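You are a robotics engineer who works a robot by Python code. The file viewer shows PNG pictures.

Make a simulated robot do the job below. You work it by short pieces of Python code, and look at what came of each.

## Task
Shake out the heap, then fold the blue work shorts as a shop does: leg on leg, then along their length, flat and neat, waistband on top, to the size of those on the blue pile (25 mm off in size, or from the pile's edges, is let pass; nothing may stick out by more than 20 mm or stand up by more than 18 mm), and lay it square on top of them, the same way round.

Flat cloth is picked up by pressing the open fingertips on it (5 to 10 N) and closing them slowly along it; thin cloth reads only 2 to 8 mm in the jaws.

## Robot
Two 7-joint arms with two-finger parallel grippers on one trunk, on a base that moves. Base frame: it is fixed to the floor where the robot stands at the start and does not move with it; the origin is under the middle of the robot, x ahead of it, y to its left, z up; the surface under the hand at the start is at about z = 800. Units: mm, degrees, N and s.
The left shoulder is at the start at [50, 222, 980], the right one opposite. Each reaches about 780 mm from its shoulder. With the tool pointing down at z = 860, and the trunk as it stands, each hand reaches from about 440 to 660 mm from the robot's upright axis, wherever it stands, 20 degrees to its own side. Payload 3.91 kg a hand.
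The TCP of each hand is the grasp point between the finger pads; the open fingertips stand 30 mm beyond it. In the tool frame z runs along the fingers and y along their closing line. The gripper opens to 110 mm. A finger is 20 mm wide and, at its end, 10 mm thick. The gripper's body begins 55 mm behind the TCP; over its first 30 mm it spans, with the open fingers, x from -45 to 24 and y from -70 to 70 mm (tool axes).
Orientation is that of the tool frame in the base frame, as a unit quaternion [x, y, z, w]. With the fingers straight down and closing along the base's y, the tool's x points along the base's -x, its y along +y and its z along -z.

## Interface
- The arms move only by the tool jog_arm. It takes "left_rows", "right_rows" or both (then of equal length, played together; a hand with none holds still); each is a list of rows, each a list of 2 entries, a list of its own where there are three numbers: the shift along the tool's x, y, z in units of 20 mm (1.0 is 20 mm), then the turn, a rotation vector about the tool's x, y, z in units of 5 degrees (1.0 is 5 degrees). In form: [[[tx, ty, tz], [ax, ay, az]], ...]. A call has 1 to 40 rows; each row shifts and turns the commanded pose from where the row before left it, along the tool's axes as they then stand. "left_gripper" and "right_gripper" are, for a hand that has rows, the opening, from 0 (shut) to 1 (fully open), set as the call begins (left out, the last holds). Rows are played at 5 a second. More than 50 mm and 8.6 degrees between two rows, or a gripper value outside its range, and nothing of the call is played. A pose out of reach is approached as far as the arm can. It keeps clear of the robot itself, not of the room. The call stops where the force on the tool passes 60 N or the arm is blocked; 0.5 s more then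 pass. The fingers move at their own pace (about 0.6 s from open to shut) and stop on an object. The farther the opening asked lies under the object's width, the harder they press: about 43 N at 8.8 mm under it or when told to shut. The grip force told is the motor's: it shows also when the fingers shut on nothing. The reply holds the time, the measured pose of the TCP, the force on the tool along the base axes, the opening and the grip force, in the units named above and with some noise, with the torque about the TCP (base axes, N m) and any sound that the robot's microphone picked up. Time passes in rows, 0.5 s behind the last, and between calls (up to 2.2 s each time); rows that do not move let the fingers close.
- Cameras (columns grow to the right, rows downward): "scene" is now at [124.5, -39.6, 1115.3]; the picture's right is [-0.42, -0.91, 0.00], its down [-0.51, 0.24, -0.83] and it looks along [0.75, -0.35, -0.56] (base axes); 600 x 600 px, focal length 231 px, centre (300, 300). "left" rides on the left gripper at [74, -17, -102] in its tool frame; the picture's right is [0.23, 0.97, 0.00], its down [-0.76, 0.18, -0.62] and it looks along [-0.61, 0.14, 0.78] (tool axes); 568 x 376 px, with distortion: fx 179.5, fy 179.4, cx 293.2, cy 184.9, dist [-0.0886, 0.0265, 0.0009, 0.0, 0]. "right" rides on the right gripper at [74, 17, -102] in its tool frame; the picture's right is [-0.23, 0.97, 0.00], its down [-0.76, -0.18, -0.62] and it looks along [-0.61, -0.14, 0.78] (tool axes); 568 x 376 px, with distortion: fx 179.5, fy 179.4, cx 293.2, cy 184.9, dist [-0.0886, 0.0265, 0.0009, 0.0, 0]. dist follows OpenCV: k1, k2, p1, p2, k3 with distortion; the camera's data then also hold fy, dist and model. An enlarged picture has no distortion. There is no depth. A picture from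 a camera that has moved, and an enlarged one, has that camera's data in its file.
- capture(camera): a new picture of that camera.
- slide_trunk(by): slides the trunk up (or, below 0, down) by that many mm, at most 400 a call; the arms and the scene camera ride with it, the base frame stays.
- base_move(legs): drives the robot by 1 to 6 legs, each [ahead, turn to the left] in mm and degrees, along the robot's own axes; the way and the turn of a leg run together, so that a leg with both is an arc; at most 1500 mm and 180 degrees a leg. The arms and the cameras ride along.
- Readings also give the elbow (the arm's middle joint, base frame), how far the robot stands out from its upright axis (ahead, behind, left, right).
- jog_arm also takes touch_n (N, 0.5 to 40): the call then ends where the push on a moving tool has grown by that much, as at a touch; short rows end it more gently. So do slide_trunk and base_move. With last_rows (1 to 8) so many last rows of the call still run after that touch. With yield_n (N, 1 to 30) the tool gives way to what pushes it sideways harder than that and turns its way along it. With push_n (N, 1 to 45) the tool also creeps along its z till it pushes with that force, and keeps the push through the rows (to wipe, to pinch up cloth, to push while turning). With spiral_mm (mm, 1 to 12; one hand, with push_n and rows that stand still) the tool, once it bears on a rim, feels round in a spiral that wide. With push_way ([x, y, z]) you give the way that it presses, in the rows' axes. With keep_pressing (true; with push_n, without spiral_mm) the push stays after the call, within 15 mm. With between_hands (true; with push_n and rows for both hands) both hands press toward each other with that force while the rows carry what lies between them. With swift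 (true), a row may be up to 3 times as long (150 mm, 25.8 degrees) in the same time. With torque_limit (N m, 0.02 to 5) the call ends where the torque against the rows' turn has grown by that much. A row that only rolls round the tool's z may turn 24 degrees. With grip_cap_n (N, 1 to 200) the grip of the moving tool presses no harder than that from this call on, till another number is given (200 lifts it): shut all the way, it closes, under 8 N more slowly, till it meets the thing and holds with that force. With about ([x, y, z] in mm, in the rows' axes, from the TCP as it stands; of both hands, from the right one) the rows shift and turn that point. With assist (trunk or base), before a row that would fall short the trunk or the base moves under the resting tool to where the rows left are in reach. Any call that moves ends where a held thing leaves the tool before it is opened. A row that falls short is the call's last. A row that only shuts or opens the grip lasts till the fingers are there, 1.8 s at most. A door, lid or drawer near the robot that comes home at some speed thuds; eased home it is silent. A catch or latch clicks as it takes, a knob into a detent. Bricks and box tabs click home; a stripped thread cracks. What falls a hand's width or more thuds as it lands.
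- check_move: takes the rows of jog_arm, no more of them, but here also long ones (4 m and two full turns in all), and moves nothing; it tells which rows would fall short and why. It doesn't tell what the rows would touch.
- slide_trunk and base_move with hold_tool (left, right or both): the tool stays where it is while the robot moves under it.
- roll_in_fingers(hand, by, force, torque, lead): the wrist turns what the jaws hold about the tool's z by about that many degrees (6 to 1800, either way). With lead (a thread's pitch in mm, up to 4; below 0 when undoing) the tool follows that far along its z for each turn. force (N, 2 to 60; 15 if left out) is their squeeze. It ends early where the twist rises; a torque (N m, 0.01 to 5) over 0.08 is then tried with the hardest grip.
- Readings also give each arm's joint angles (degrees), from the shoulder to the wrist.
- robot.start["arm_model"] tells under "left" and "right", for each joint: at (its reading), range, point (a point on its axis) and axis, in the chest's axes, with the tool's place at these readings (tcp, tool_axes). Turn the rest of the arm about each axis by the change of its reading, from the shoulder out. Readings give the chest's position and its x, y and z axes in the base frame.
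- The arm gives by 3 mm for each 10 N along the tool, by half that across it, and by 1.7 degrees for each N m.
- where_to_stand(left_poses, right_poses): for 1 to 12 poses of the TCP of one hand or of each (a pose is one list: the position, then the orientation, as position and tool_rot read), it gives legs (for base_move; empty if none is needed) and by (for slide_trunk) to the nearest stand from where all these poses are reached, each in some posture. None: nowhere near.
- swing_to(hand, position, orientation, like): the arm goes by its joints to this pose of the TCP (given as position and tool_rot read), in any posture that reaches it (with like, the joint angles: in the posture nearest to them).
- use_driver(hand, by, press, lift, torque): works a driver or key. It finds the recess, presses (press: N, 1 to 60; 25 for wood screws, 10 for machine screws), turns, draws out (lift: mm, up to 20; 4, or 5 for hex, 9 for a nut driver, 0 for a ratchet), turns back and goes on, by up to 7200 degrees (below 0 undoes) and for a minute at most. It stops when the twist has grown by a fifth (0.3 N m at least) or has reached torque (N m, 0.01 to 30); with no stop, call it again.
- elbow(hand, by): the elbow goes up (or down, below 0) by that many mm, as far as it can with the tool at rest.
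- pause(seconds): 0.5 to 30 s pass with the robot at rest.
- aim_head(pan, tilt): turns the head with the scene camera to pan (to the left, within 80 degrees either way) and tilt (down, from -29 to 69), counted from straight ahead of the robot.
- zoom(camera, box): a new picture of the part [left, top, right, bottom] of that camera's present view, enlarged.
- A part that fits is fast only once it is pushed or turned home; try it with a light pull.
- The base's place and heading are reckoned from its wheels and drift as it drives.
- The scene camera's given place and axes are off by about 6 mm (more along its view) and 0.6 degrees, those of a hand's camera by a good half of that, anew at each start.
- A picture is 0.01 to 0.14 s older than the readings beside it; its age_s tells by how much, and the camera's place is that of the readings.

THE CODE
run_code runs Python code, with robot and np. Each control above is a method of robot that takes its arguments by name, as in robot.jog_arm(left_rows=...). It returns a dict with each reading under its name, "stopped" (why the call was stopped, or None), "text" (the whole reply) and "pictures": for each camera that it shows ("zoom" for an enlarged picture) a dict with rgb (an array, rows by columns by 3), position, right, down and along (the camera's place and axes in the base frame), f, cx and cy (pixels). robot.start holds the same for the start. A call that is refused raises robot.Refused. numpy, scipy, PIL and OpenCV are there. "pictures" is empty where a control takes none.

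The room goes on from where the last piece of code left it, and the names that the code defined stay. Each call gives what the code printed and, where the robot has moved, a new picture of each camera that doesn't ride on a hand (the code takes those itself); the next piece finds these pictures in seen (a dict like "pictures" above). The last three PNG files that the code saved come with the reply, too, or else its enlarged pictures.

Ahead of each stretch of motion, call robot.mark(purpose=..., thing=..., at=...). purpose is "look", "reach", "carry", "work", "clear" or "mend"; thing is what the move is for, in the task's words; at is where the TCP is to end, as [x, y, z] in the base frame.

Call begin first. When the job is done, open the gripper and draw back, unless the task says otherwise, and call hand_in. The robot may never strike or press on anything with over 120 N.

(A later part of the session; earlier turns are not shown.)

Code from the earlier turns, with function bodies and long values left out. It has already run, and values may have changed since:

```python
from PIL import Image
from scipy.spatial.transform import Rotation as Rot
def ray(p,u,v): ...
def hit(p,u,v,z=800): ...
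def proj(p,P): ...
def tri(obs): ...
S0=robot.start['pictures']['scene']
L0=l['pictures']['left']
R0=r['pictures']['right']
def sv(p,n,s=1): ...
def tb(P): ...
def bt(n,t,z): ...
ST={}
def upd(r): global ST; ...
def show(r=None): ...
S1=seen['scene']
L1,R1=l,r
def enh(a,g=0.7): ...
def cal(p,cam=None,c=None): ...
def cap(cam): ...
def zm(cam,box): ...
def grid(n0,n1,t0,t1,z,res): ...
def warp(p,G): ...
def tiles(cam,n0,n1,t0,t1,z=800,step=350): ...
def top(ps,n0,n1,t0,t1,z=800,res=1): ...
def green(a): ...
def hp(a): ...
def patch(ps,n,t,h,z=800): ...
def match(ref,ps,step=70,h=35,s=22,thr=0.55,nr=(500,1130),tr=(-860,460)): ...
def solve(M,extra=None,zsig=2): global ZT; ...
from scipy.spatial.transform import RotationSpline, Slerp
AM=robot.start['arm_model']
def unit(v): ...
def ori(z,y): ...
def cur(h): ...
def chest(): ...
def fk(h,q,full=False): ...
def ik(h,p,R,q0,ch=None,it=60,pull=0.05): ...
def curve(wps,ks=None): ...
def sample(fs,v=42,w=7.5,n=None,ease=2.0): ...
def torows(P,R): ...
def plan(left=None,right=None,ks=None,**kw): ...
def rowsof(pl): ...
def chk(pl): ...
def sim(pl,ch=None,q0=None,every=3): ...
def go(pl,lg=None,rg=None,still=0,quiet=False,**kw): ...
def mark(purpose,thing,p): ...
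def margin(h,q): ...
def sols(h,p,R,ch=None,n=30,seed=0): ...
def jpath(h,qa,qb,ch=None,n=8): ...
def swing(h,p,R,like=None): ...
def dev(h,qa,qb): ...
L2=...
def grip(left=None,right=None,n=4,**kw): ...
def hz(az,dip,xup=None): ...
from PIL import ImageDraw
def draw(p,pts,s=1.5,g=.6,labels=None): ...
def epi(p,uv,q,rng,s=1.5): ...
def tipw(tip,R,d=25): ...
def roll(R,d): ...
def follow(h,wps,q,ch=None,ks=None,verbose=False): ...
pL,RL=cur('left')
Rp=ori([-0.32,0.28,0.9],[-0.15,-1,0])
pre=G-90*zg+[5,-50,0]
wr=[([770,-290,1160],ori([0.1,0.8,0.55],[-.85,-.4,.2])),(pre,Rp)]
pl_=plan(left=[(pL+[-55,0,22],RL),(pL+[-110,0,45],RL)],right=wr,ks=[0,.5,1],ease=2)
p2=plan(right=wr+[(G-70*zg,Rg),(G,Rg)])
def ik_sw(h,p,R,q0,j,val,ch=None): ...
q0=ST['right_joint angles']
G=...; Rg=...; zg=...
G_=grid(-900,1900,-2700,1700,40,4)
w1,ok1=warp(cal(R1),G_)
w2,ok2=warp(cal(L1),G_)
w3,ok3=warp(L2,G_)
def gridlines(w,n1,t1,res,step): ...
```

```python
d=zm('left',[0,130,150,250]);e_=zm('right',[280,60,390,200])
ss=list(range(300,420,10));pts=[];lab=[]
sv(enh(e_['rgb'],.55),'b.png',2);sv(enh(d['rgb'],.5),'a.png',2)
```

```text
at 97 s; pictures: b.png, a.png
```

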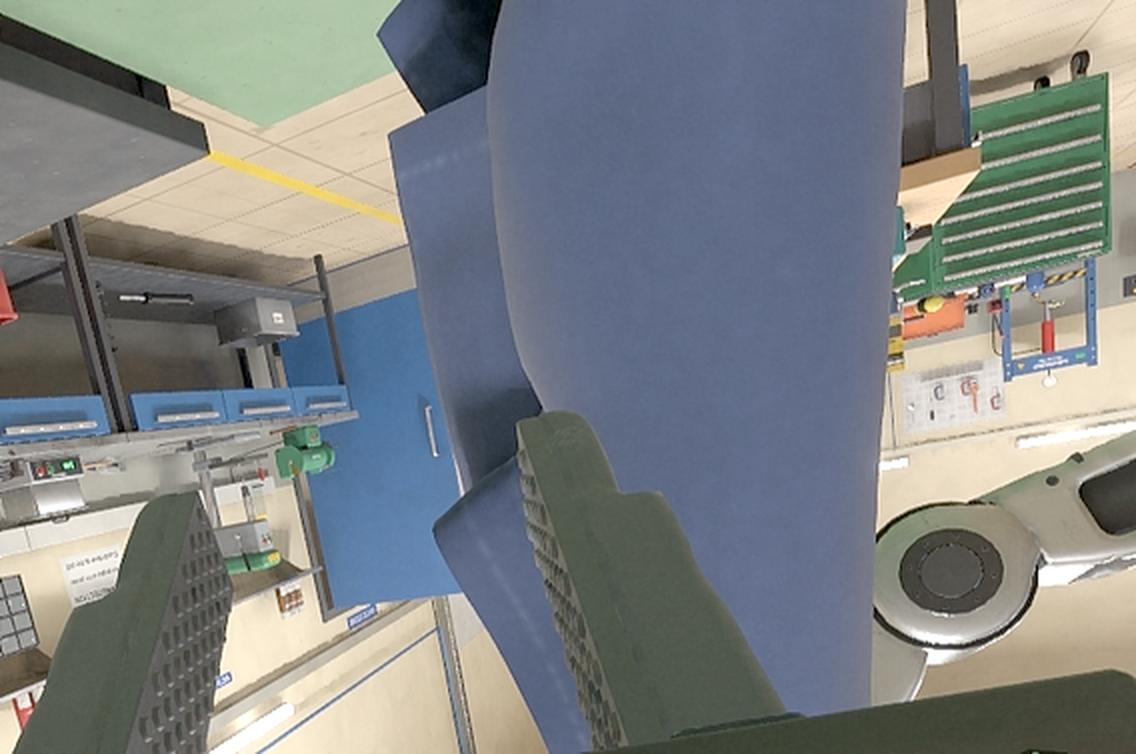

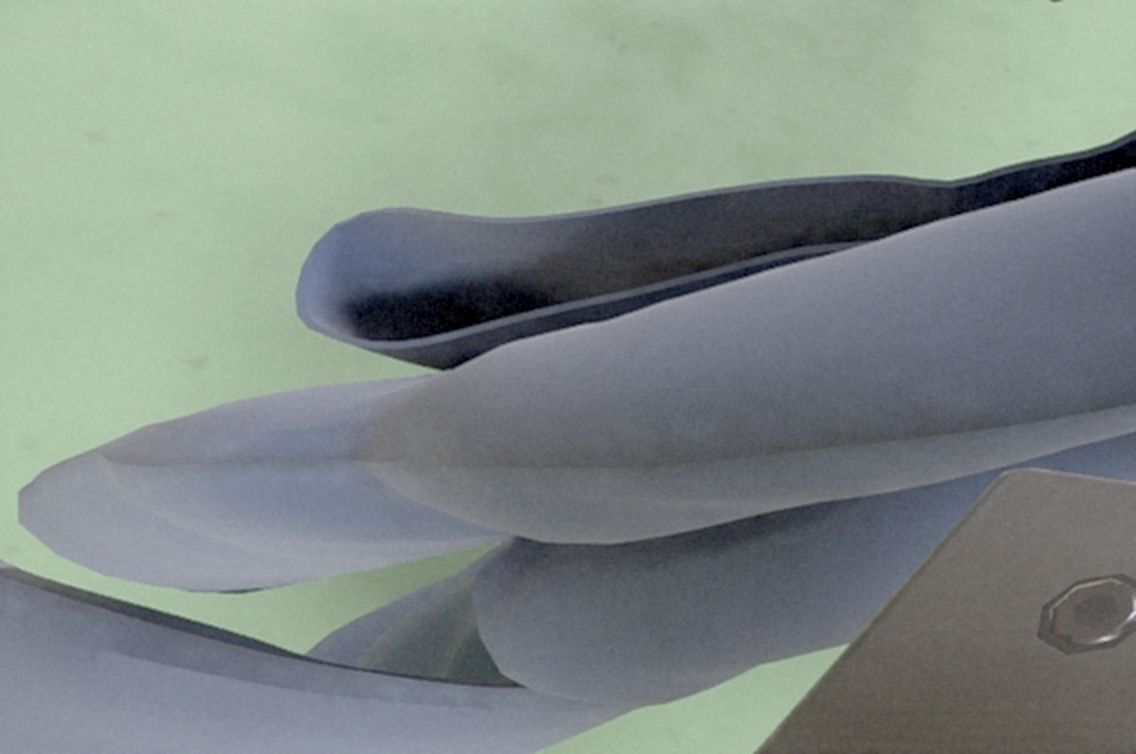

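```python
def cross_poly(p,uv,q,poly,rng=np.arange(150,700,1.)):
    "depth along p's ray where it meets polyline in q"
    dd=ray(p,*uv);P=p['position']+dd*rng[:,None];U=proj(q,P);poly=np.array(poly,float)
    D=np.concatenate([np.linspace(poly[i],poly[i+1],60) for i in range(len(poly)-1)])
    m=np.linalg.norm(U[:,None]-D[None],axis=2).min(1);k=m.argmin();return tb(P[k]).round(0),round(m[k],1)
seamL=np.array([(20,510),(100,460),(370,460),(600,467),(900,440),(1136,405)])/2
for uv in((389,133),(420,320),(440,420),(466,490)): print('near seam',cross_poly(e_,np.array(uv)/2,d,seamL))
edgeR=np.array([(433,530),(470,610),(510,680),(545,754)])/2
for uv in((297,290),(330,232),(400,208),(520,218),(650,200),(390,345),(500,328),(620,292)): print('waist',uv,cross_poly(d,np.array(uv)/2,e_,edgeR))
for uv in((440,372),(510,342),(610,318)): print('near sil',np.round(epi(d,np.array(uv)/2,e_,[240,280,320,360])).tolist())
```

```text
near seam (array([ 821., -110., 1043.]), np.float64(0.7))
near seam (array([ 825., -102., 1104.]), np.float64(5.5))
near seam (array([ 826.,  -95., 1141.]), np.float64(7.7))
near seam (array([ 823.,  -89., 1169.]), np.float64(1.1))
waist (297, 290) (array([ 822., -115., 1207.]), np.float64(0.1))
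waist (330, 232) (array([ 823., -136., 1178.]), np.float64(1.5))
waist (400, 208) (array([ 818., -144., 1178.]), np.float64(0.1))
waist (520, 218) (array([ 808., -135., 1223.]), np.float64(0.2))
waist (650, 200) (array([ 799., -137., 1249.]), np.float64(0.1))
waist (390, 345) (array([ 813.,  -98., 1254.]), np.float64(0.2))
waist (500, 328) (array([ 807., -100., 1273.]), np.float64(0.2))
waist (620, 292) (array([ 799., -111., 1274.]), np.float64(4.7))
near sil [[811.0, -87.0, 1288.0], [807.0, -97.0, 1250.0], [803.0, -107.0, 1211.0], [799.0, -117.0, 1173.0]]
near sil [[807.0, -93.0, 1290.0], [803.0, -104.0, 1252.0], [798.0, -115.0, 1214.0], [794.0, -126.0, 1176.0]]
near sil [[801.0, -100.0, 1293.0], [795.0, -112.0, 1256.0], [790.0, -124.0, 1218.0], [784.0, -136.0, 1180.0]]
at 97 s; pictures: none, as the robot has not moved
```

```python
zg=unit([-0.38,0.06,-0.92]);Rg=ori(zg,[0,-1,0]);G=np.array([679,-59,1186.]);print(Rg.round(2))
pre=G-75*zg+[22,0,-5]
pL,RL=cur('left')
Rm=Slerp([0,1],Rot.from_matrix([cur('right')[1],Rg]))(0.55).as_matrix()
wr=[([785,-220,1235],Rm),(pre,Rg)]
pl_=plan(left=[(pL+[-70,45,-8],RL),(pL+[-110,70,-15],RL)],right=wr,ks=[0,.55,1],ease=2);chk(pl_);sim(pl_,every=4)
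p2=plan(right=wr+[(G,Rg)]);chk(p2)
```

```text
[[ 0.92 -0.02 -0.38]
 [ 0.   -1.    0.06]
 [-0.38 -0.06 -0.92]]
18 rows: every row is in reach
left 0 [ 740.  -90. 1468.] [ 103.  -10.  -21.   45.  108.  -89. -164.] 0.0 0.0 [ 646.  191. 1291.]
left 4 [ 715.  -74. 1466.] [  98.   -6.  -23.   59.  110.  -87. -156.] 0.0 0.0 [ 655.  211. 1269.]
left 8 [ 683.  -54. 1462.] [  94.   -2.  -24.   72.  111.  -84. -149.] 0.0 0.0 [ 660.  232. 1249.]
left 12 [ 655.  -36. 1458.] [  92.    1.  -23.   81.  112.  -83. -143.] 0.0 0.0 [ 662.  248. 1237.]
left 16 [ 634.  -23. 1454.] [  90.    4.  -23.   88.  113.  -82. -138.] 0.0 0.0 [ 663.  260. 1228.]
left 18 [ 630.  -20. 1453.] [  90.    4.  -22.   89.  113.  -82. -138.] 0.0 0.0 [ 663.  262. 1227.]
right 0 [ 760. -330. 1170.] [ 35.  54.   8.  87. 113. -98. -51.] 0.0 0.0 [ 474. -437. 1080.]
right 4 [ 777. -304. 1197.] [  60.   53.  -17.   74.  116. -108.  -66.] 0.0 0.0 [ 527. -429. 1133.]
right 8 [ 785. -250. 1227.] [  86.   47.  -49.   63.  123. -115.  -86.] 2.6 0.8 [ 574. -403. 1207.]
right 9 [ 785. -234. 1232.] [  93.   45.  -59.   61.  127. -115.  -92.] 3.8 1.2 [ 581. -394. 1229.]
right 10 [ 785. -216. 1236.] [  99.   43.  -69.   59.  130. -115.  -98.] 4.8 1.4 [ 588. -382. 1250.]
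right 11 [ 783. -198. 1239.] [ 103.   40.  -77.   59.  132. -115. -103.] 4.9 1.5 [ 594. -370. 1270.]
right 12 [ 778. -177. 1242.] [ 107.   37.  -83.   60.  134. -115. -108.] 4.3 1.3 [ 599. -357. 1286.]
right 13 [ 771. -156. 1245.] [ 111.   34.  -88.   61.  136. -115. -111.] 3.4 1.0 [ 602. -344. 1301.]
right 16 [ 741.  -88. 1250.] [ 117.   24.  -93.   68.  135. -115. -119.] 1.1 0.3 [ 612. -297. 1334.]
right 18 [ 730.  -64. 1250.] [ 118.   20.  -93.   69.  135. -115. -121.] 0.5 0.1 [ 614. -278. 1343.]
20 rows: right hand would fall short: row 17 (row 17: the arm would meet the other arm; short by 7.0 mm and 1.0 degrees; another posture of the arm reaches the last pose; with assist the robot looks for a place from which the rows are in reach)
at 97 s; pictures: scene
```

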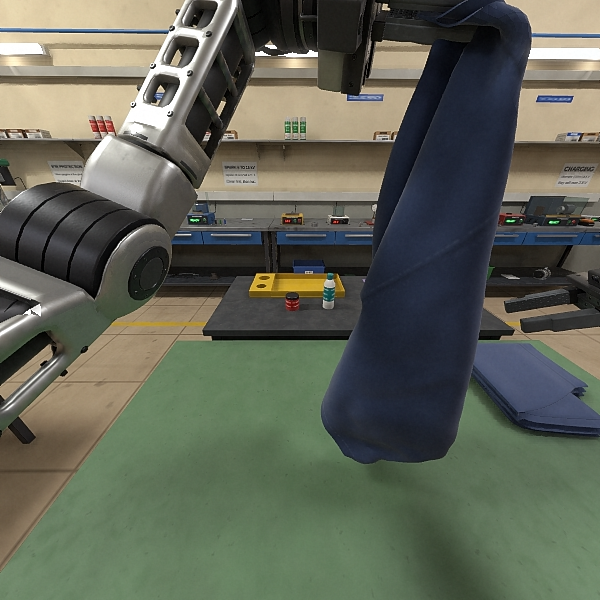

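```python
mark('reach','other waistband corner of the blue work shorts',G)
go(pl_,rg=0.44)
```

```text
left at [ 629.9  -20.5 1453.4] err [ 0.2 -0.1  0.2] 0.0 F [1.0, 1.8, -2.9] open 3.2 grip 43.1 q [  89.    1.  -19.   89.  110.  -85. -136.]
right at [ 727.8  -63.  1249.6] err [-1.8  0.6 -0.6] 0.6 F [-1.8, -1.8, 0.9] open 49.6 grip 0.0 q [ 118.   20.  -92.   70.  134. -116. -120.]
rows 18 t 100.5 stopped None ["left joints allow a turn about the tool's z of: [30.0, -340.0]", "right joints allow a turn about the tool's z of: [310.0, -50.0]"]
at 101 s; pictures: scene
```

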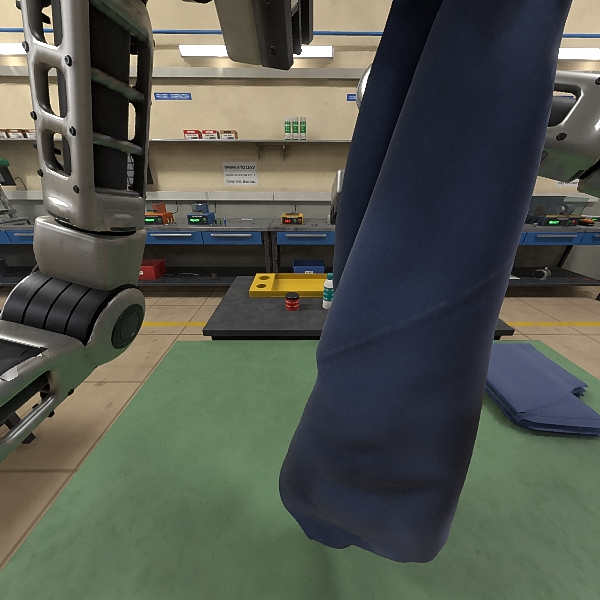

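```python
R13=cap('right');L13=cap('left');C=np.array([710,-54,1160.])
draw(R13,[C,G,G+30*zg],2).save('a.png');draw(L13,[C,G,G+30*zg],2).save('b.png')
```

```text
at 104 s; pictures: a.png, b.png
```

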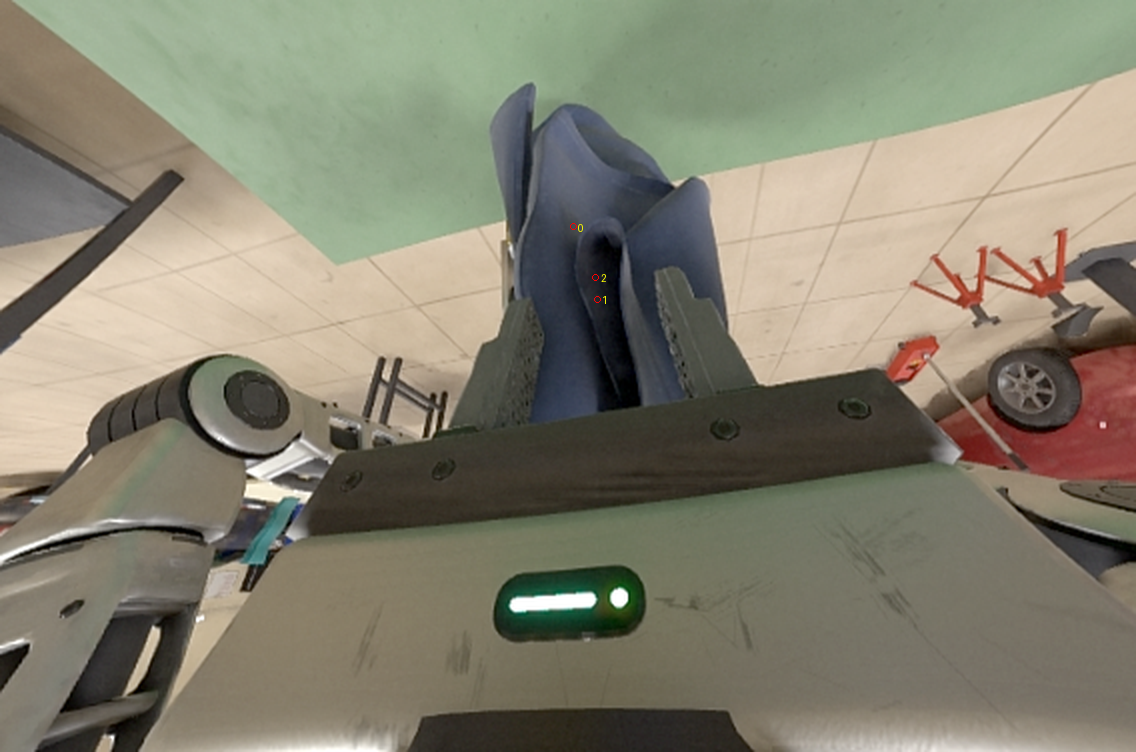

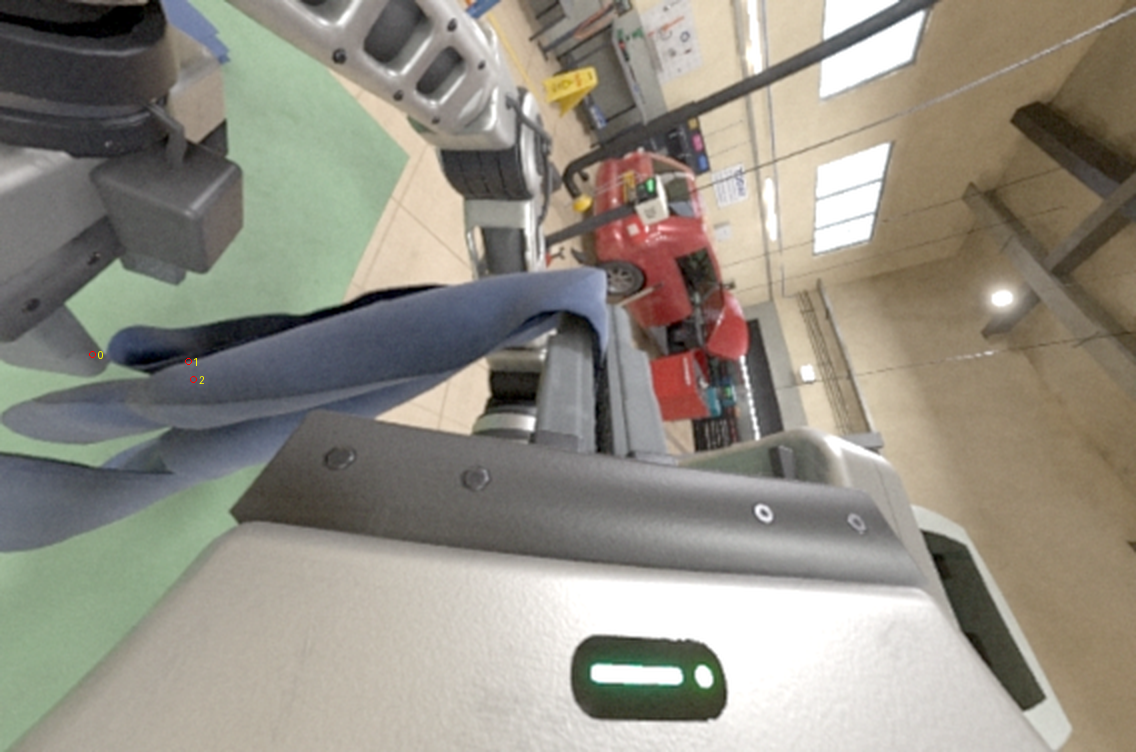

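```python
e_=zm('right',[230,35,380,215]);d=zm('left',[0,130,150,250])
draw(e_,[C,G,G+30*zg],2.2).save('a.png');draw(d,[],2).save('b.png')
```

```text
at 104 s; pictures: a.png, b.png
```

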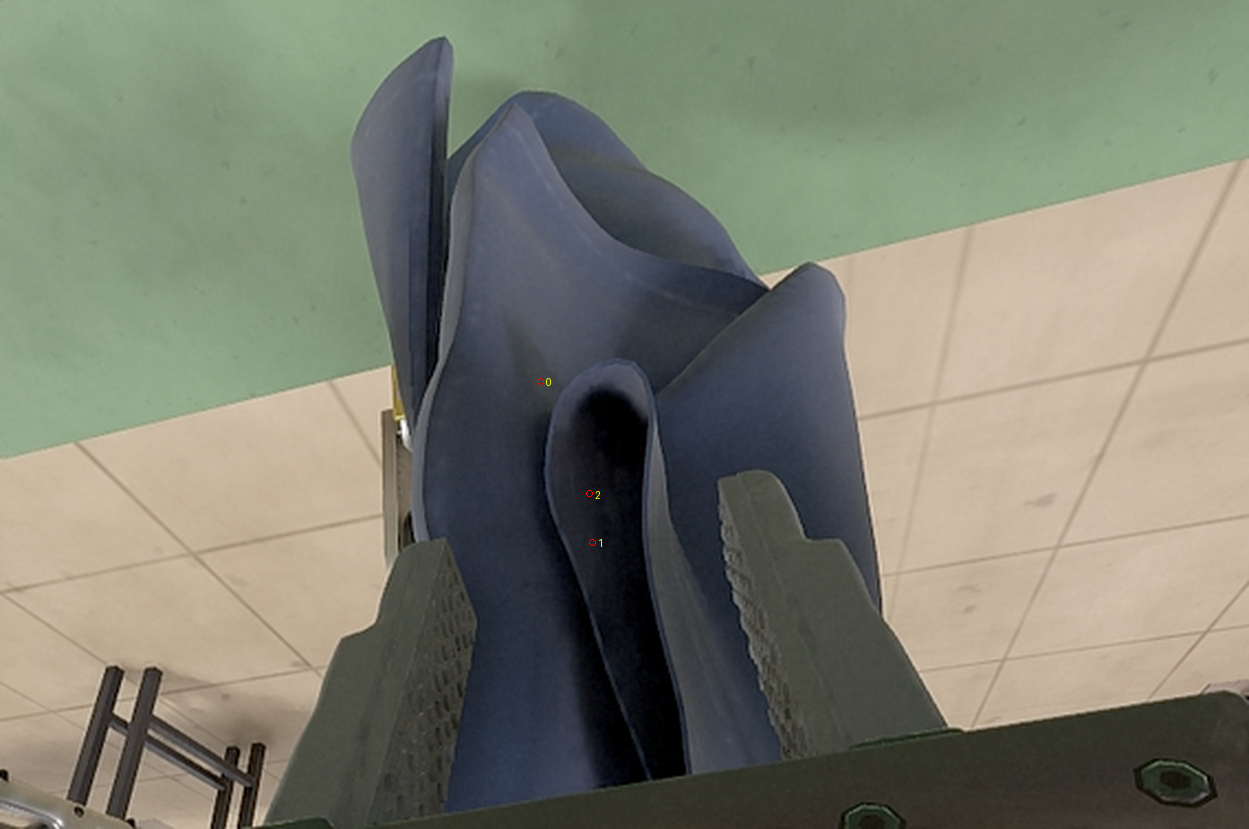

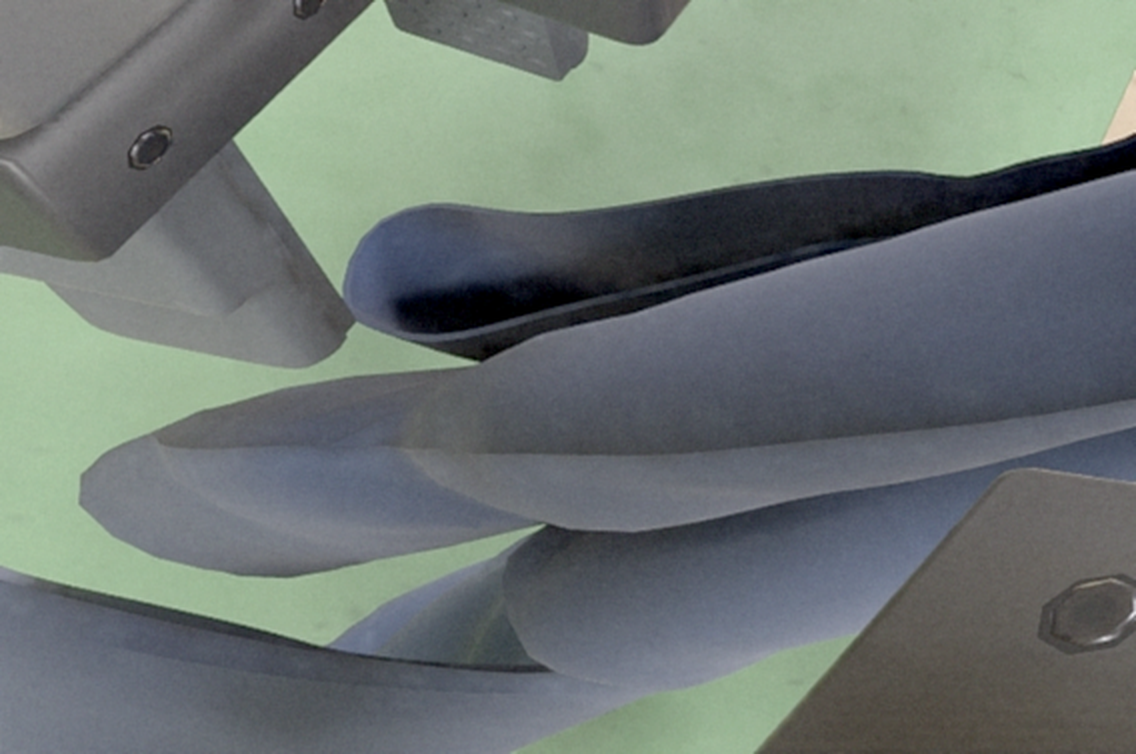

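```python
pR,RR=cur('right')
outer=np.array([(345,290),(355,245),(390,215),(430,203),(550,213),(700,195),(850,172),(970,177)])/2
inner=np.array([(345,290),(360,320),(430,338),(500,330),(640,295),(800,255)])/2
seam=np.array([(158,440),(400,450),(650,455),(900,432),(1136,402)])/2
for nm,poly,uvs in(('outer',outer,((620,361),(652,400),(645,480),(655,600),(680,720))),('inner',inner,((570,382),(547,450),(570,550),(610,670))),('seam',seam,((445,370),(425,440),(425,520)))):
    for uv in uvs:
        P,er=cross_poly(e_,np.array(uv)/2.2,d,poly,np.arange(120,330,1.));print(nm,P,er,'tool',(RR.T@(P-pR)).round(0))
```

```text
outer [ 708.  -73. 1157.] 0.4 tool [17. 15. 93.]
outer [ 702.  -80. 1165.] 0.6 tool [ 8. 22. 87.]
outer [ 697.  -75. 1185.] 0.5 tool [-4. 16. 71.]
outer [ 687.  -74. 1213.] 0.8 tool [-24.  13.  49.]
outer [ 678.  -76. 1240.] 0.6 tool [-43.  14.  27.]
inner [ 693.  -58. 1142.] 0.3 tool [  8.   1. 113.]
inner [ 695.  -51. 1167.] 0.5 tool [ 1. -7. 89.]
inner [ 686.  -54. 1193.] 0.8 tool [-17.  -6.  69.]
inner [ 676.  -61. 1223.] 0.4 tool [-38.   0.  44.]
seam [ 708.  -28. 1144.] 1.1 tool [ 22. -29. 107.]
seam [ 707.  -23. 1168.] 0.7 tool [ 12. -36.  85.]
seam [ 701.  -22. 1188.] 1.1 tool [ -1. -37.  69.]
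at 104 s; pictures: none, as the robot has not moved
```

```python
pl_=plan(right=[(pR+RR@[-8,12,12],RR),(pR+RR@[-29,12,80],RR)],v=18);chk(pl_)
mark('reach','other waistband corner of the blue work shorts',pR+RR@[-29,12,80])
go(pl_)
e_=zm('right',[230,35,380,215]);d=zm('left',[0,130,150,250])
draw(e_,[],2.2).save('a.png');draw(d,[],2).save('b.png')
```

```text
8 rows: every row is in reach
right at [ 670.8  -70.8 1186. ] err [0.2 0.1 0. ] 0.2 F [-1.1, -1.0, 0.6] open 49.6 grip 0.1 q [ 114.   31.  -93.   95.  134. -103. -111.]
rows 8 t 105.8 stopped None ["right joints allow a turn about the tool's z of: [310.0, -70.0]"]
at 107 s; pictures: scene, a.png, b.png
```

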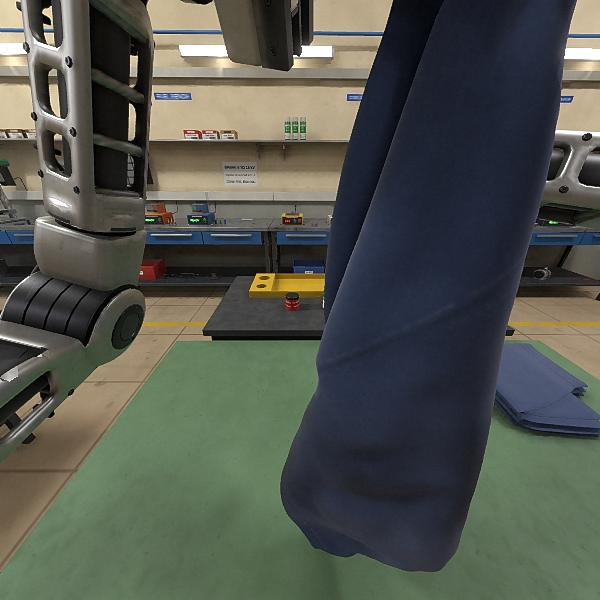

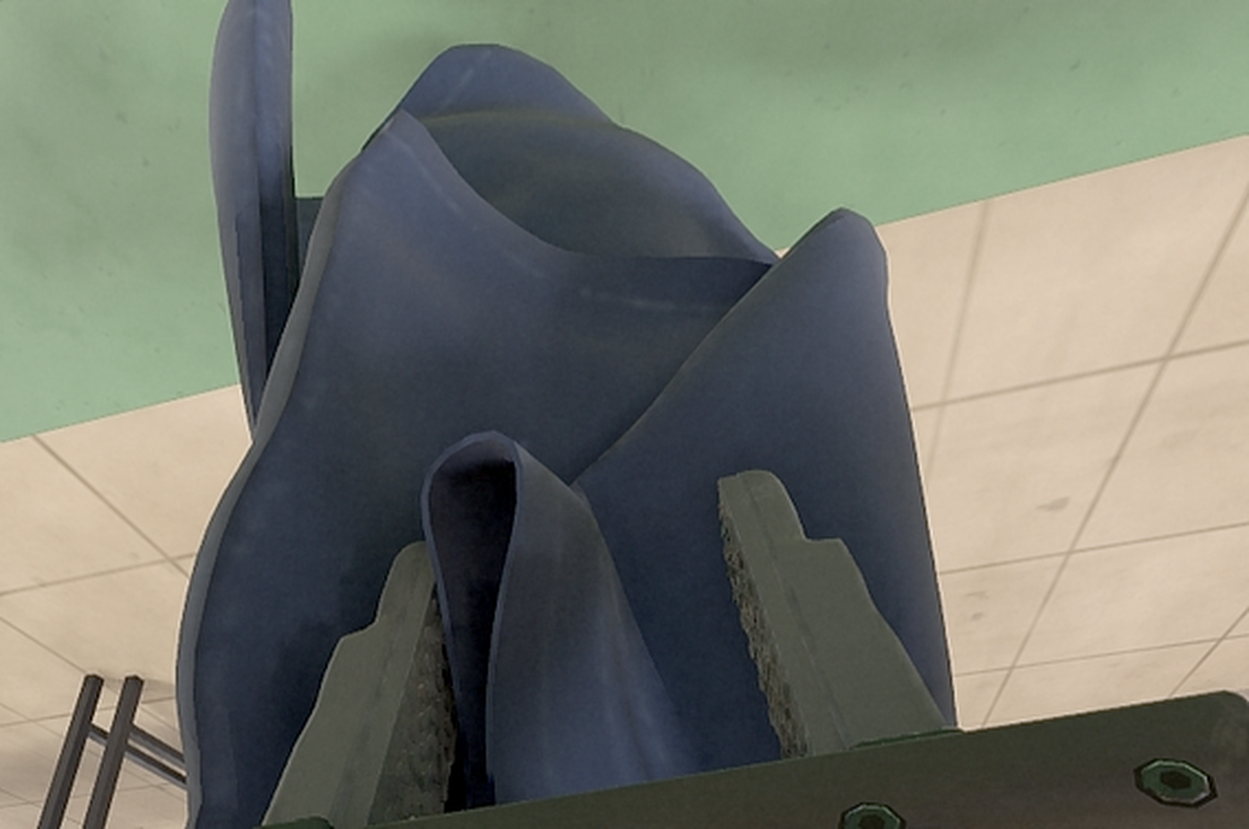

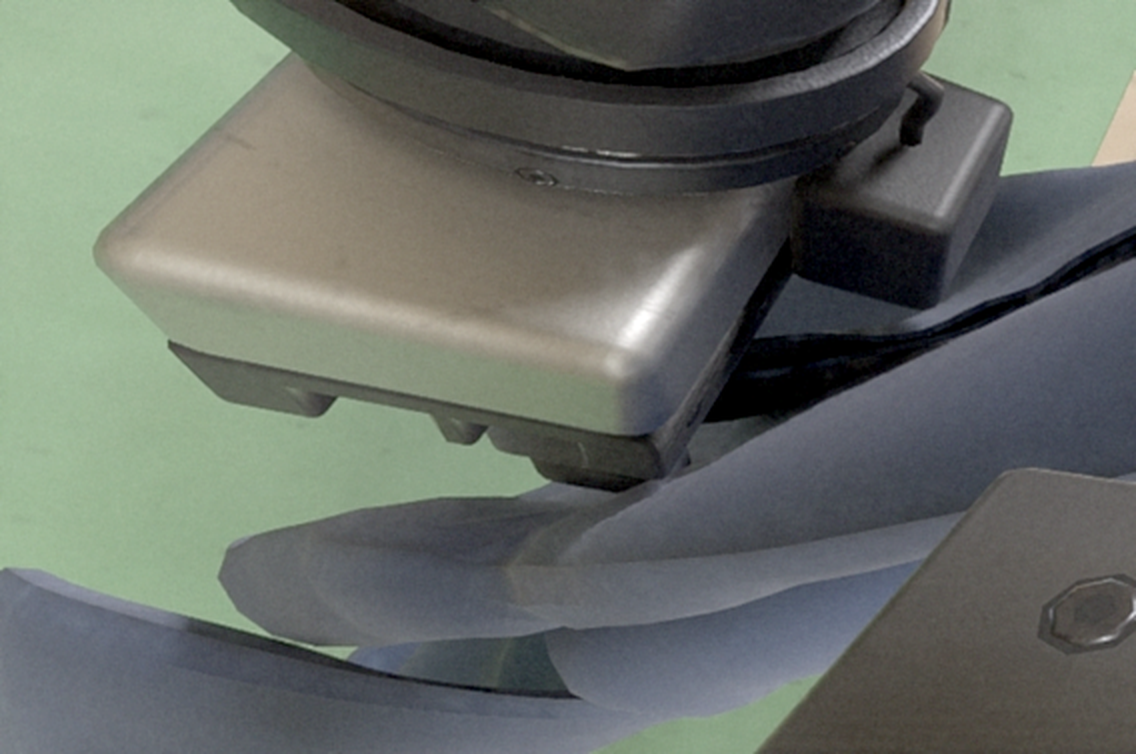

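```python
mark('work','other waistband corner of the blue work shorts',cur('right')[0])
grip(right=0)
def hold(phi,aL=25,aR=28):
    f=np.radians(phi);d=np.array([np.sin(f),0,-np.cos(f)]);m=np.array([np.cos(f),0,np.sin(f)]);b=np.array([0,-1.,0])
    aL,aR=np.radians([aL,aR])
    return ori(np.cos(aL)*b+np.sin(aL)*d,m),ori(np.cos(aR)*d+np.sin(aR)*b,-m)
def slerp(A,B_,s): return Slerp([0,1],Rot.from_matrix([A,B_]))(s).as_matrix()
RLf,RRf=hold(38)
pL,RL=cur('left');pR,RR=cur('right')
wl=[tipw([655,30,1430],slerp(RL,RLf,.4)),tipw([690,100,1395],slerp(RL,RLf,.75)),tipw([715,165,1365],RLf)]
wr=[tipw([705,-125,1215],slerp(RR,RRf,.35)),tipw([715,-145,1290],slerp(RR,RRf,.7)),tipw([715,-105,1365],RRf)]
pl_=plan(left=wl,right=wr,ks=[0,.35,.7,1],ease=3,v=30,w=6);chk(pl_);sim(pl_,every=4)
tips={h:pl_[h][0]+25*pl_[h][1].as_matrix()[:,:,2] for h in pl_};print(np.linalg.norm(tips['left']-tips['right'],axis=1).round(0))
```

```text
right at [ 670.9  -70.8 1186.3] F [-1.3, -0.7, 0.2] open 3.2 grip 43.6
t 109.1 None ['left_mean force: [2.32, 2.15, -3.27]', 'right_mean force: [-1.06, -0.71, 0.2]']
23 rows: every row is in reach
left 0 [ 630.  -21. 1453.] [  89.    1.  -19.   89.  110.  -84. -137.] 0.0 0.0 [ 663.  249. 1222.]
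left 4 [ 639.    6. 1448.] [  87.    9.  -20.   95.  111.  -80. -122.] 0.0 0.0 [ 662.  287. 1210.]
left 8 [ 655.   49. 1435.] [ 83.  19. -19. 102. 111. -76. -99.] 0.0 0.0 [ 650.  339. 1194.]
left 12 [ 672.   90. 1418.] [ 80.  28. -18. 107. 111. -75. -79.] 0.0 0.0 [ 631.  385. 1182.]
left 16 [ 688.  129. 1398.] [ 78.  37. -18. 108. 112. -77. -63.] 0.0 0.0 [ 607.  424. 1180.]
left 20 [ 703.  172. 1380.] [ 77.  45. -19. 106. 114. -80. -52.] 0.0 0.0 [ 581.  455. 1181.]
left 23 [ 708.  188. 1373.] [ 77.  48. -19. 105. 115. -81. -48.] 0.0 0.0 [ 571.  466. 1183.]
right 0 [ 671.  -71. 1186.] [ 114.   31.  -93.   95.  133. -104. -111.] 0.0 0.0 [ 604. -330. 1316.]
right 4 [ 687.  -96. 1203.] [ 117.   36.  -92.   97.  128. -102. -102.] 0.0 0.0 [ 585. -354. 1324.]
right 8 [ 703. -125. 1235.] [ 125.   42.  -92.  101.  121. -100.  -86.] 0.0 0.0 [ 555. -377. 1342.]
right 12 [ 704. -137. 1274.] [ 133.   42.  -93.  105.  113. -100.  -66.] 0.0 0.0 [ 532. -380. 1367.]
right 16 [ 704. -141. 1318.] [ 141.   38.  -95.  105.  107. -104.  -46.] 0.0 0.0 [ 516. -362. 1400.]
right 20 [ 702. -111. 1365.] [ 149.   25. -100.   99.  104. -109.  -26.] 0.0 0.0 [ 505. -303. 1446.]
right 23 [ 701.  -93. 1382.] [ 153.   18. -103.   94.  104. -111.  -20.] 0.0 0.0 [ 498. -270. 1463.]
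[289. 288. 286. 283. 280. 277. 275. 273. 271. 269. 266. 264. 263. 263. 264. 266. 269. 271. 272. 272. 271. 270. 270. 270.]
at 110 s; pictures: scene
```

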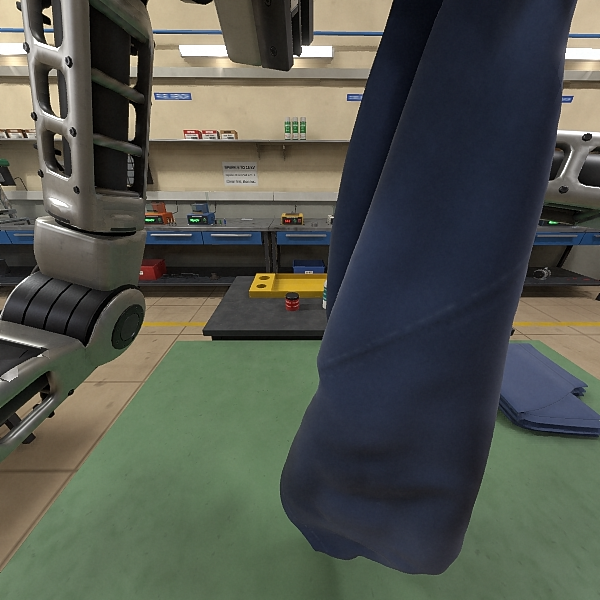

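```python
RLf,RRf=hold(48)
wl=[tipw([665,30,1430],slerp(RL,RLf,.4)),tipw([715,100,1395],slerp(RL,RLf,.75)),tipw([760,165,1360],RLf)]
wr=[tipw([715,-125,1210],slerp(RR,RRf,.35)),tipw([740,-145,1285],slerp(RR,RRf,.7)),tipw([760,-105,1360],RRf)]
pl_=plan(left=wl,right=wr,ks=[0,.35,.7,1],ease=3,v=30,w=6);chk(pl_)
mark('work','shake out the blue work shorts',pl_['right'][0][-1])
go(pl_)
```

```text
24 rows: every row is in reach
left at [ 751.8  188.2 1367.3] err [-0.4  0.6  0.2] 0.3 F [-1.9, 3.4, -3.7] open 3.2 grip 42.4 q [ 73.  40. -14. 101. 105. -84. -61.]
right at [ 744.2  -93.7 1374. ] err [ 0.6 -0.5 -0.8] 0.2 F [0.4, -0.2, -0.8] open 3.2 grip 42.5 q [ 150.   18. -105.   96.   92. -104.  -16.]
rows 24 t 118.4 stopped None ["left joints allow a turn about the tool's z of: [110.0, -240.0]", "right joints allow a turn about the tool's z of: [190.0, -150.0]"]
at 119 s; pictures: scene
```

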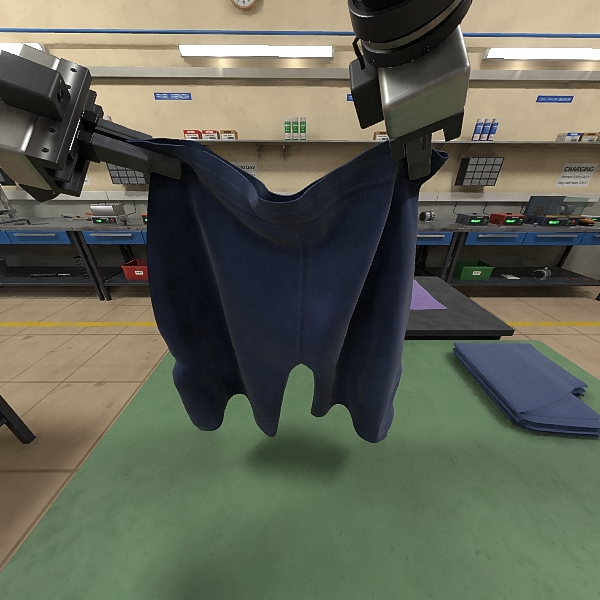

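```python
a=zm('scene',[110,100,460,450]);L14=cap('left');R14=cap('right')
draw(a,[],1.7,.5).save('a.png');draw(L14,[],2).save('b.png');draw(R14,[],2).save('c.png')
```

```text
at 123 s; pictures: a.png, b.png, c.png
```

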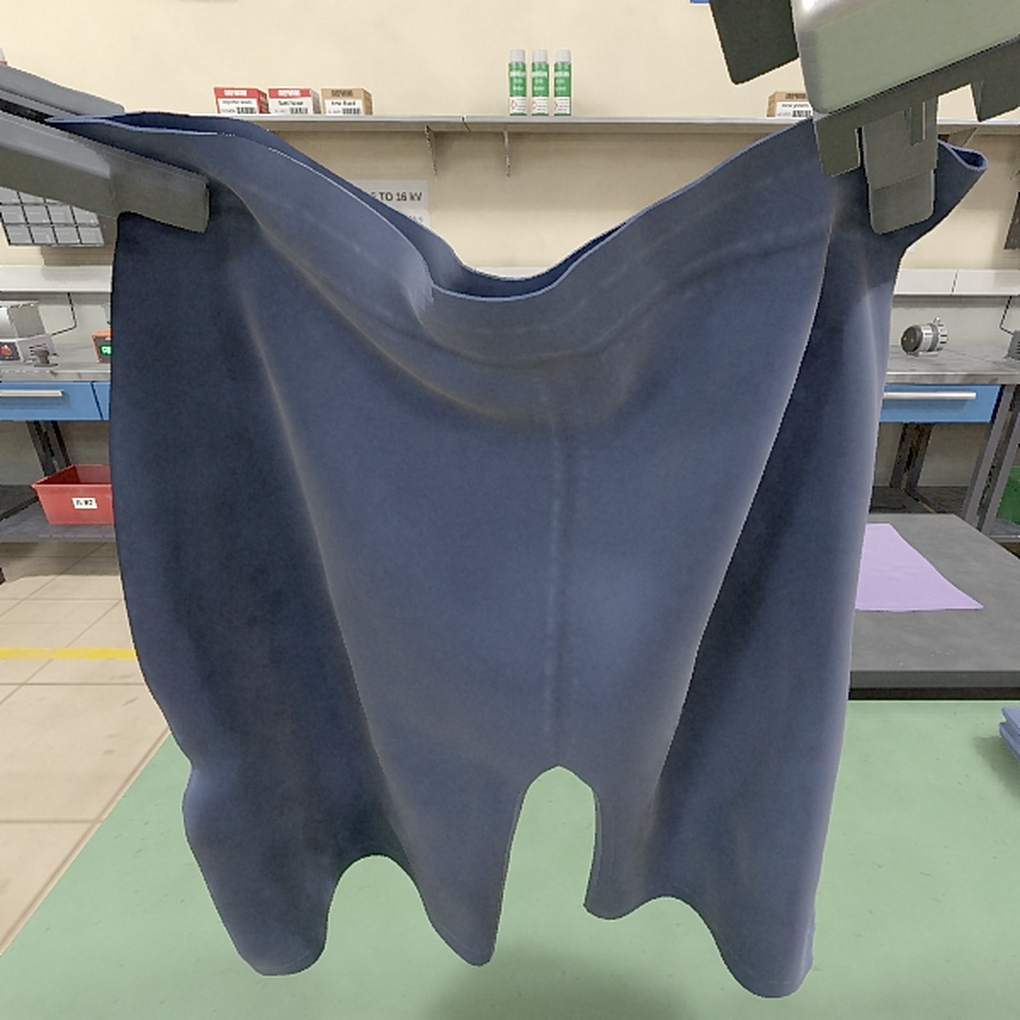

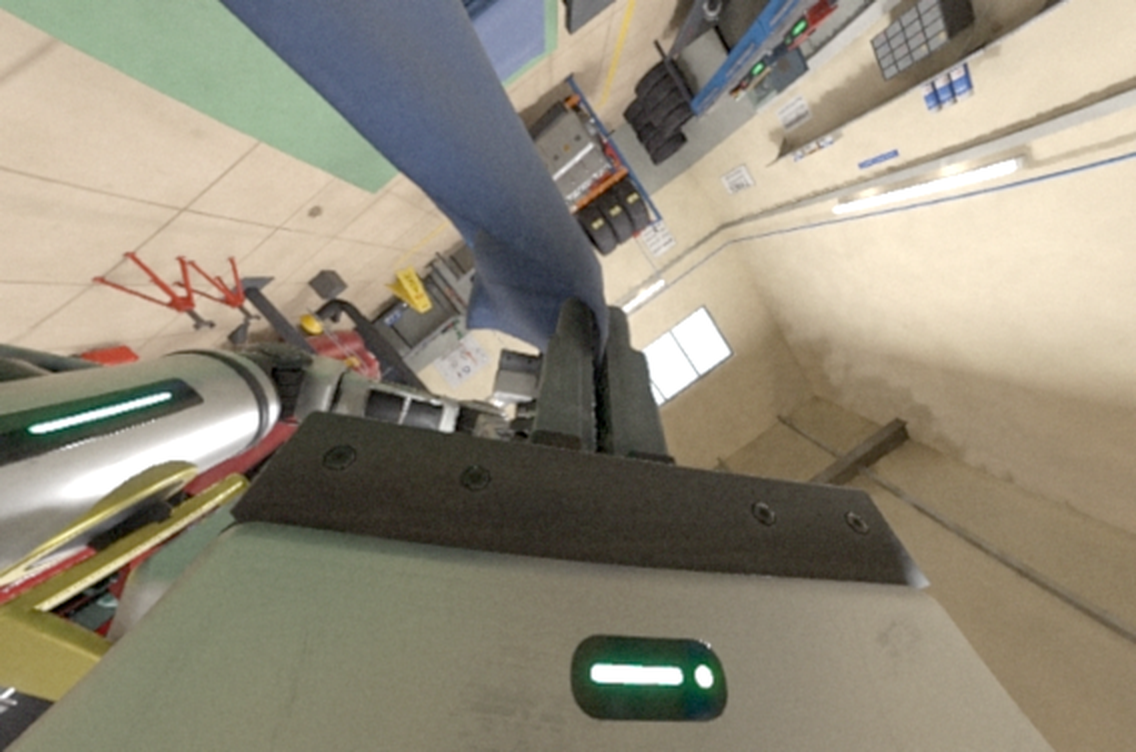

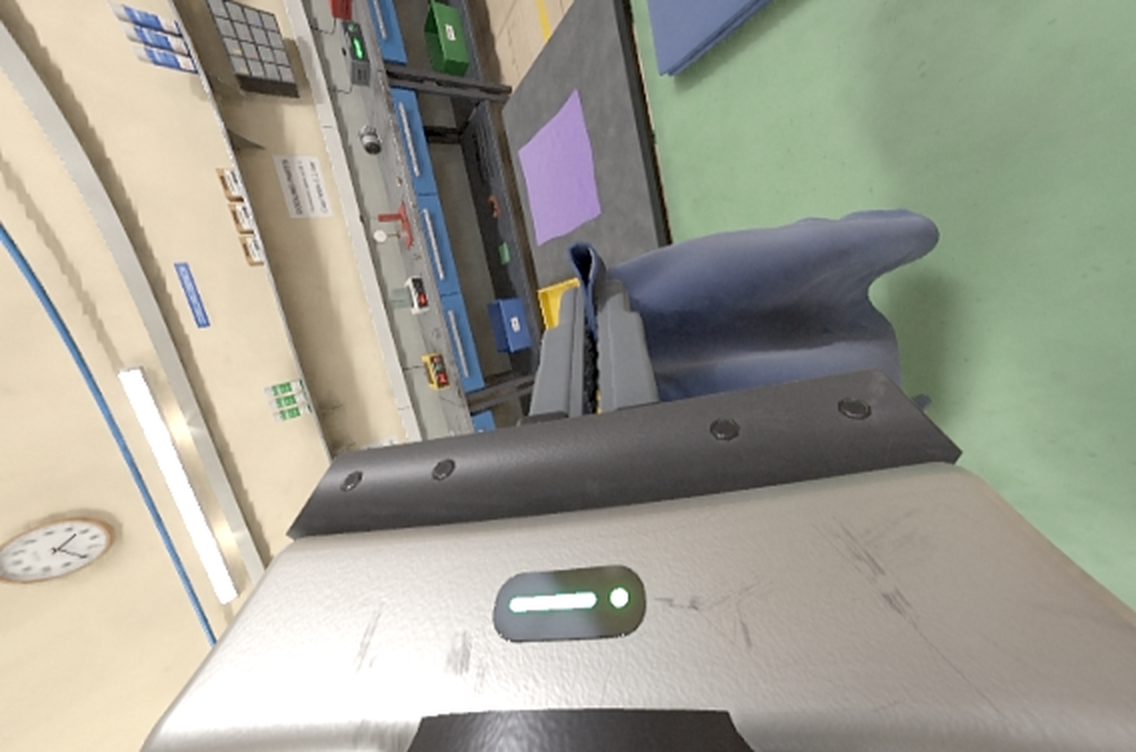

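```python
RLf,RRf=hold(48,25,33)
mark('work','shake out the blue work shorts',[745,-112,1374])
pl_=plan(left=[tipw([760,185,1360],RLf)],right=[tipw([760,-125,1360],RRf)],n=6)
go(pl_,touch_n=6,still=2)
print(ST['left_mean force'],ST['right_mean force'])
a=zm('scene',[110,100,460,450]);draw(a,[],1.7,.5).save('a.png')
```

```text
left at [ 752.1  208.1 1366.5] err [-0.   0.5 -0.6] 0.3 F [1.4, -1.9, -0.4] open 3.2 grip 42.7 q [ 72.  42. -12.  99. 107. -86. -62.]
right at [ 744.4 -111.5 1374.4] err [-0.  -0.1  0.4] 0.4 F [1.0, 1.2, -1.7] open 3.2 grip 43.2 q [ 150.   19. -107.   96.   91. -107.  -16.]
rows 8 t 124.9 stopped None ['left_mean force: [1.66, -1.88, -0.26]', 'right_mean force: [1.15, 1.42, -2.13]', "left joints allow a turn about the tool's z of: [110.0, -250.0]", "right joints allow a turn about the tool's z of: [190.0, -150.0]"]
[1.66, -1.88, -0.26] [1.15, 1.42, -2.13]
at 126 s; pictures: scene, a.png
```

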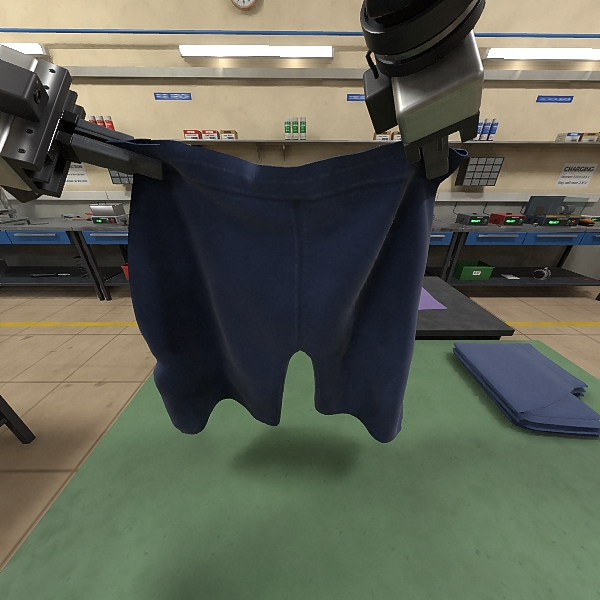

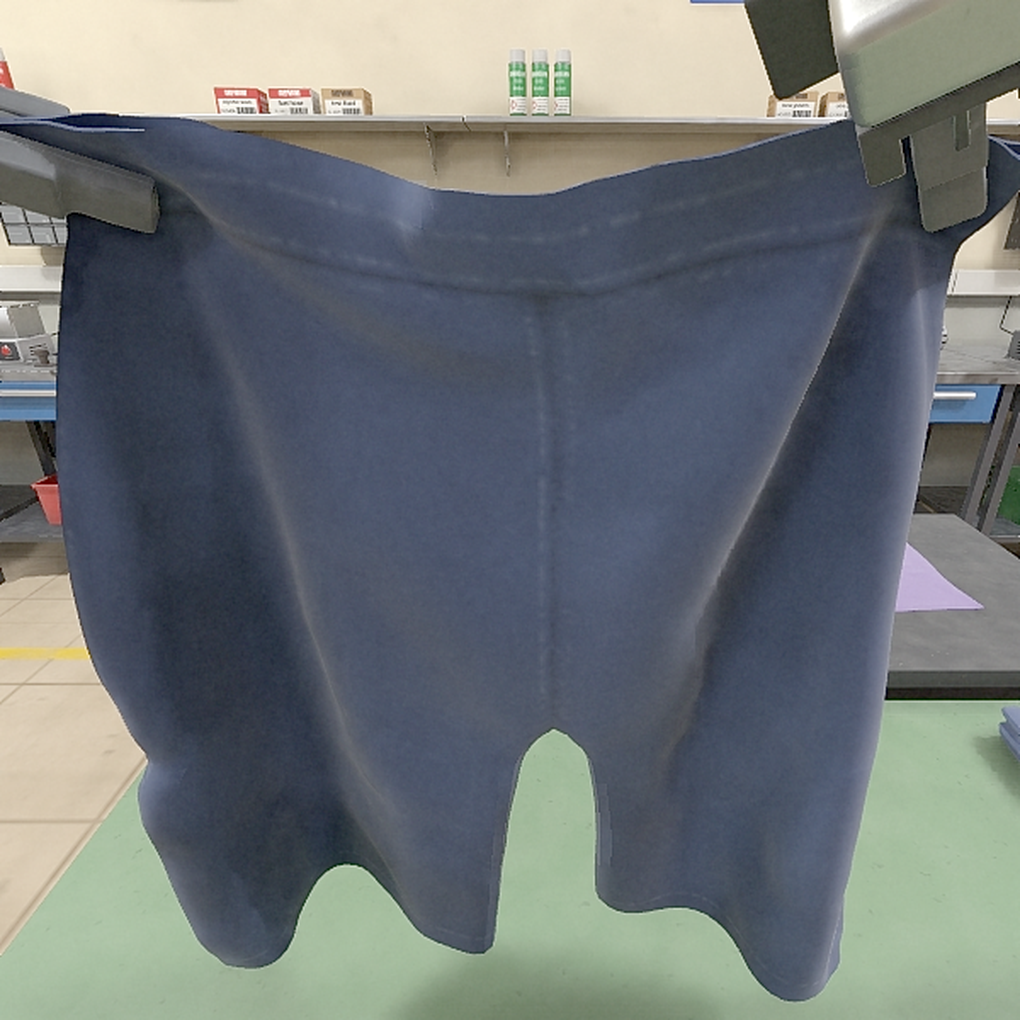

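```python
def both(n,z,phi,half=157,t0=30,aL=25,aR=33):
    RL_,RR_=hold(phi,aL,aR);return tipw([n,t0+half,z],RL_),tipw([n,t0-half,z],RR_)
def plan2(pts,**kw):
    w=[both(*p) for p in pts];return plan(left=[x[0] for x in w],right=[x[1] for x in w],**kw)
def explicit(pts):
    w=[both(*p) for p in pts]
    return {h:(np.array([cur(h)[0]]+[x[i][0] for x in w]),Rot.from_matrix([cur(h)[1]]+[x[i][1] for x in w])) for i,h in enumerate(('left','right'))}
up=(840,1460,68);dn=(800,1350,60)
sh=explicit([(790,1390,55),(820,1430,62),up,up,dn,dn,up,up,dn,dn,up,up,dn,dn]);chk(sh);sim(sh,every=2);
print([(np.round(np.linalg.norm(r[0])*20),np.round(np.linalg.norm(r[1])*5)) for r in rowsof(sh)['right_rows']])
```

```text
14 rows: every row is in reach
left 0 [ 752.  208. 1366.] [ 72.  42. -13.  99. 108. -85. -63.] 0.0 0.0 [ 586.  446. 1160.]
left 2 [ 811.  210. 1435.] [ 87.  35. -18.  79. 102. -84. -81.] 0.0 0.0 [ 616.  414. 1214.]
left 4 [ 830.  210. 1464.] [ 92.  32. -20.  71. 101. -83. -90.] 0.0 0.0 [ 622.  401. 1239.]
left 6 [ 791.  210. 1355.] [ 70.  42. -15.  96. 106. -78. -80.] 0.0 0.0 [ 585.  444. 1149.]
left 8 [ 830.  210. 1464.] [ 93.  33. -21.  71. 102. -83. -90.] 0.0 0.0 [ 620.  403. 1240.]
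left 10 [ 791.  210. 1355.] [ 70.  43. -16.  96. 107. -77. -80.] 0.0 0.0 [ 583.  447. 1151.]
left 12 [ 830.  210. 1464.] [ 93.  33. -22.  71. 103. -82. -90.] 0.0 0.0 [ 619.  405. 1241.]
left 14 [ 791.  210. 1355.] [ 70.  43. -17.  96. 107. -76. -80.] 0.0 0.0 [ 581.  450. 1153.]
right 0 [ 744. -112. 1374.] [ 150.   19. -107.   96.   91. -107.  -16.] 0.0 0.0 [ 510. -272. 1455.]
right 2 [ 801. -113. 1440.] [ 149.   15. -108.   83.   77. -101.  -21.] 0.0 0.0 [ 519. -254. 1456.]
right 4 [ 821. -113. 1468.] [ 147.   14. -106.   78.   70.  -99.  -22.] 0.0 0.0 [ 527. -247. 1452.]
right 6 [ 782. -113. 1360.] [ 144.   20. -107.  100.   76. -105.   -8.] 0.0 0.0 [ 535. -277. 1437.]
right 8 [ 821. -113. 1468.] [ 146.   14. -105.   78.   69. -100.  -23.] 0.0 0.0 [ 531. -249. 1449.]
right 10 [ 782. -113. 1360.] [ 143.   20. -106.  100.   75. -105.   -8.] 0.0 0.0 [ 538. -278. 1435.]
right 12 [ 821. -113. 1468.] [ 145.   14. -104.   78.   68. -101.  -23.] 0.0 0.0 [ 532. -249. 1447.]
right 14 [ 782. -113. 1360.] [ 143.   20. -106.  100.   75. -106.   -8.] 0.0 0.0 [ 539. -279. 1434.]
[(np.float64(40.0), np.float64(7.0)), (np.float64(47.0), np.float64(7.0)), (np.float64(34.0), np.float64(6.0)), (np.float64(0.0), np.float64(0.0)), (np.float64(114.0), np.float64(8.0)), (np.float64(0.0), np.float64(0.0)), (np.float64(114.0), np.float64(8.0)), (np.float64(0.0), np.float64(0.0)), (np.float64(114.0), np.float64(8.0)), (np.float64(0.0), np.float64(0.0)), (np.float64(114.0), np.float64(8.0)), (np.float64(0.0), np.float64(0.0)), (np.float64(114.0), np.float64(8.0)), (np.float64(0.0), np.float64(0.0))]
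at 129 s; pictures: scene
```

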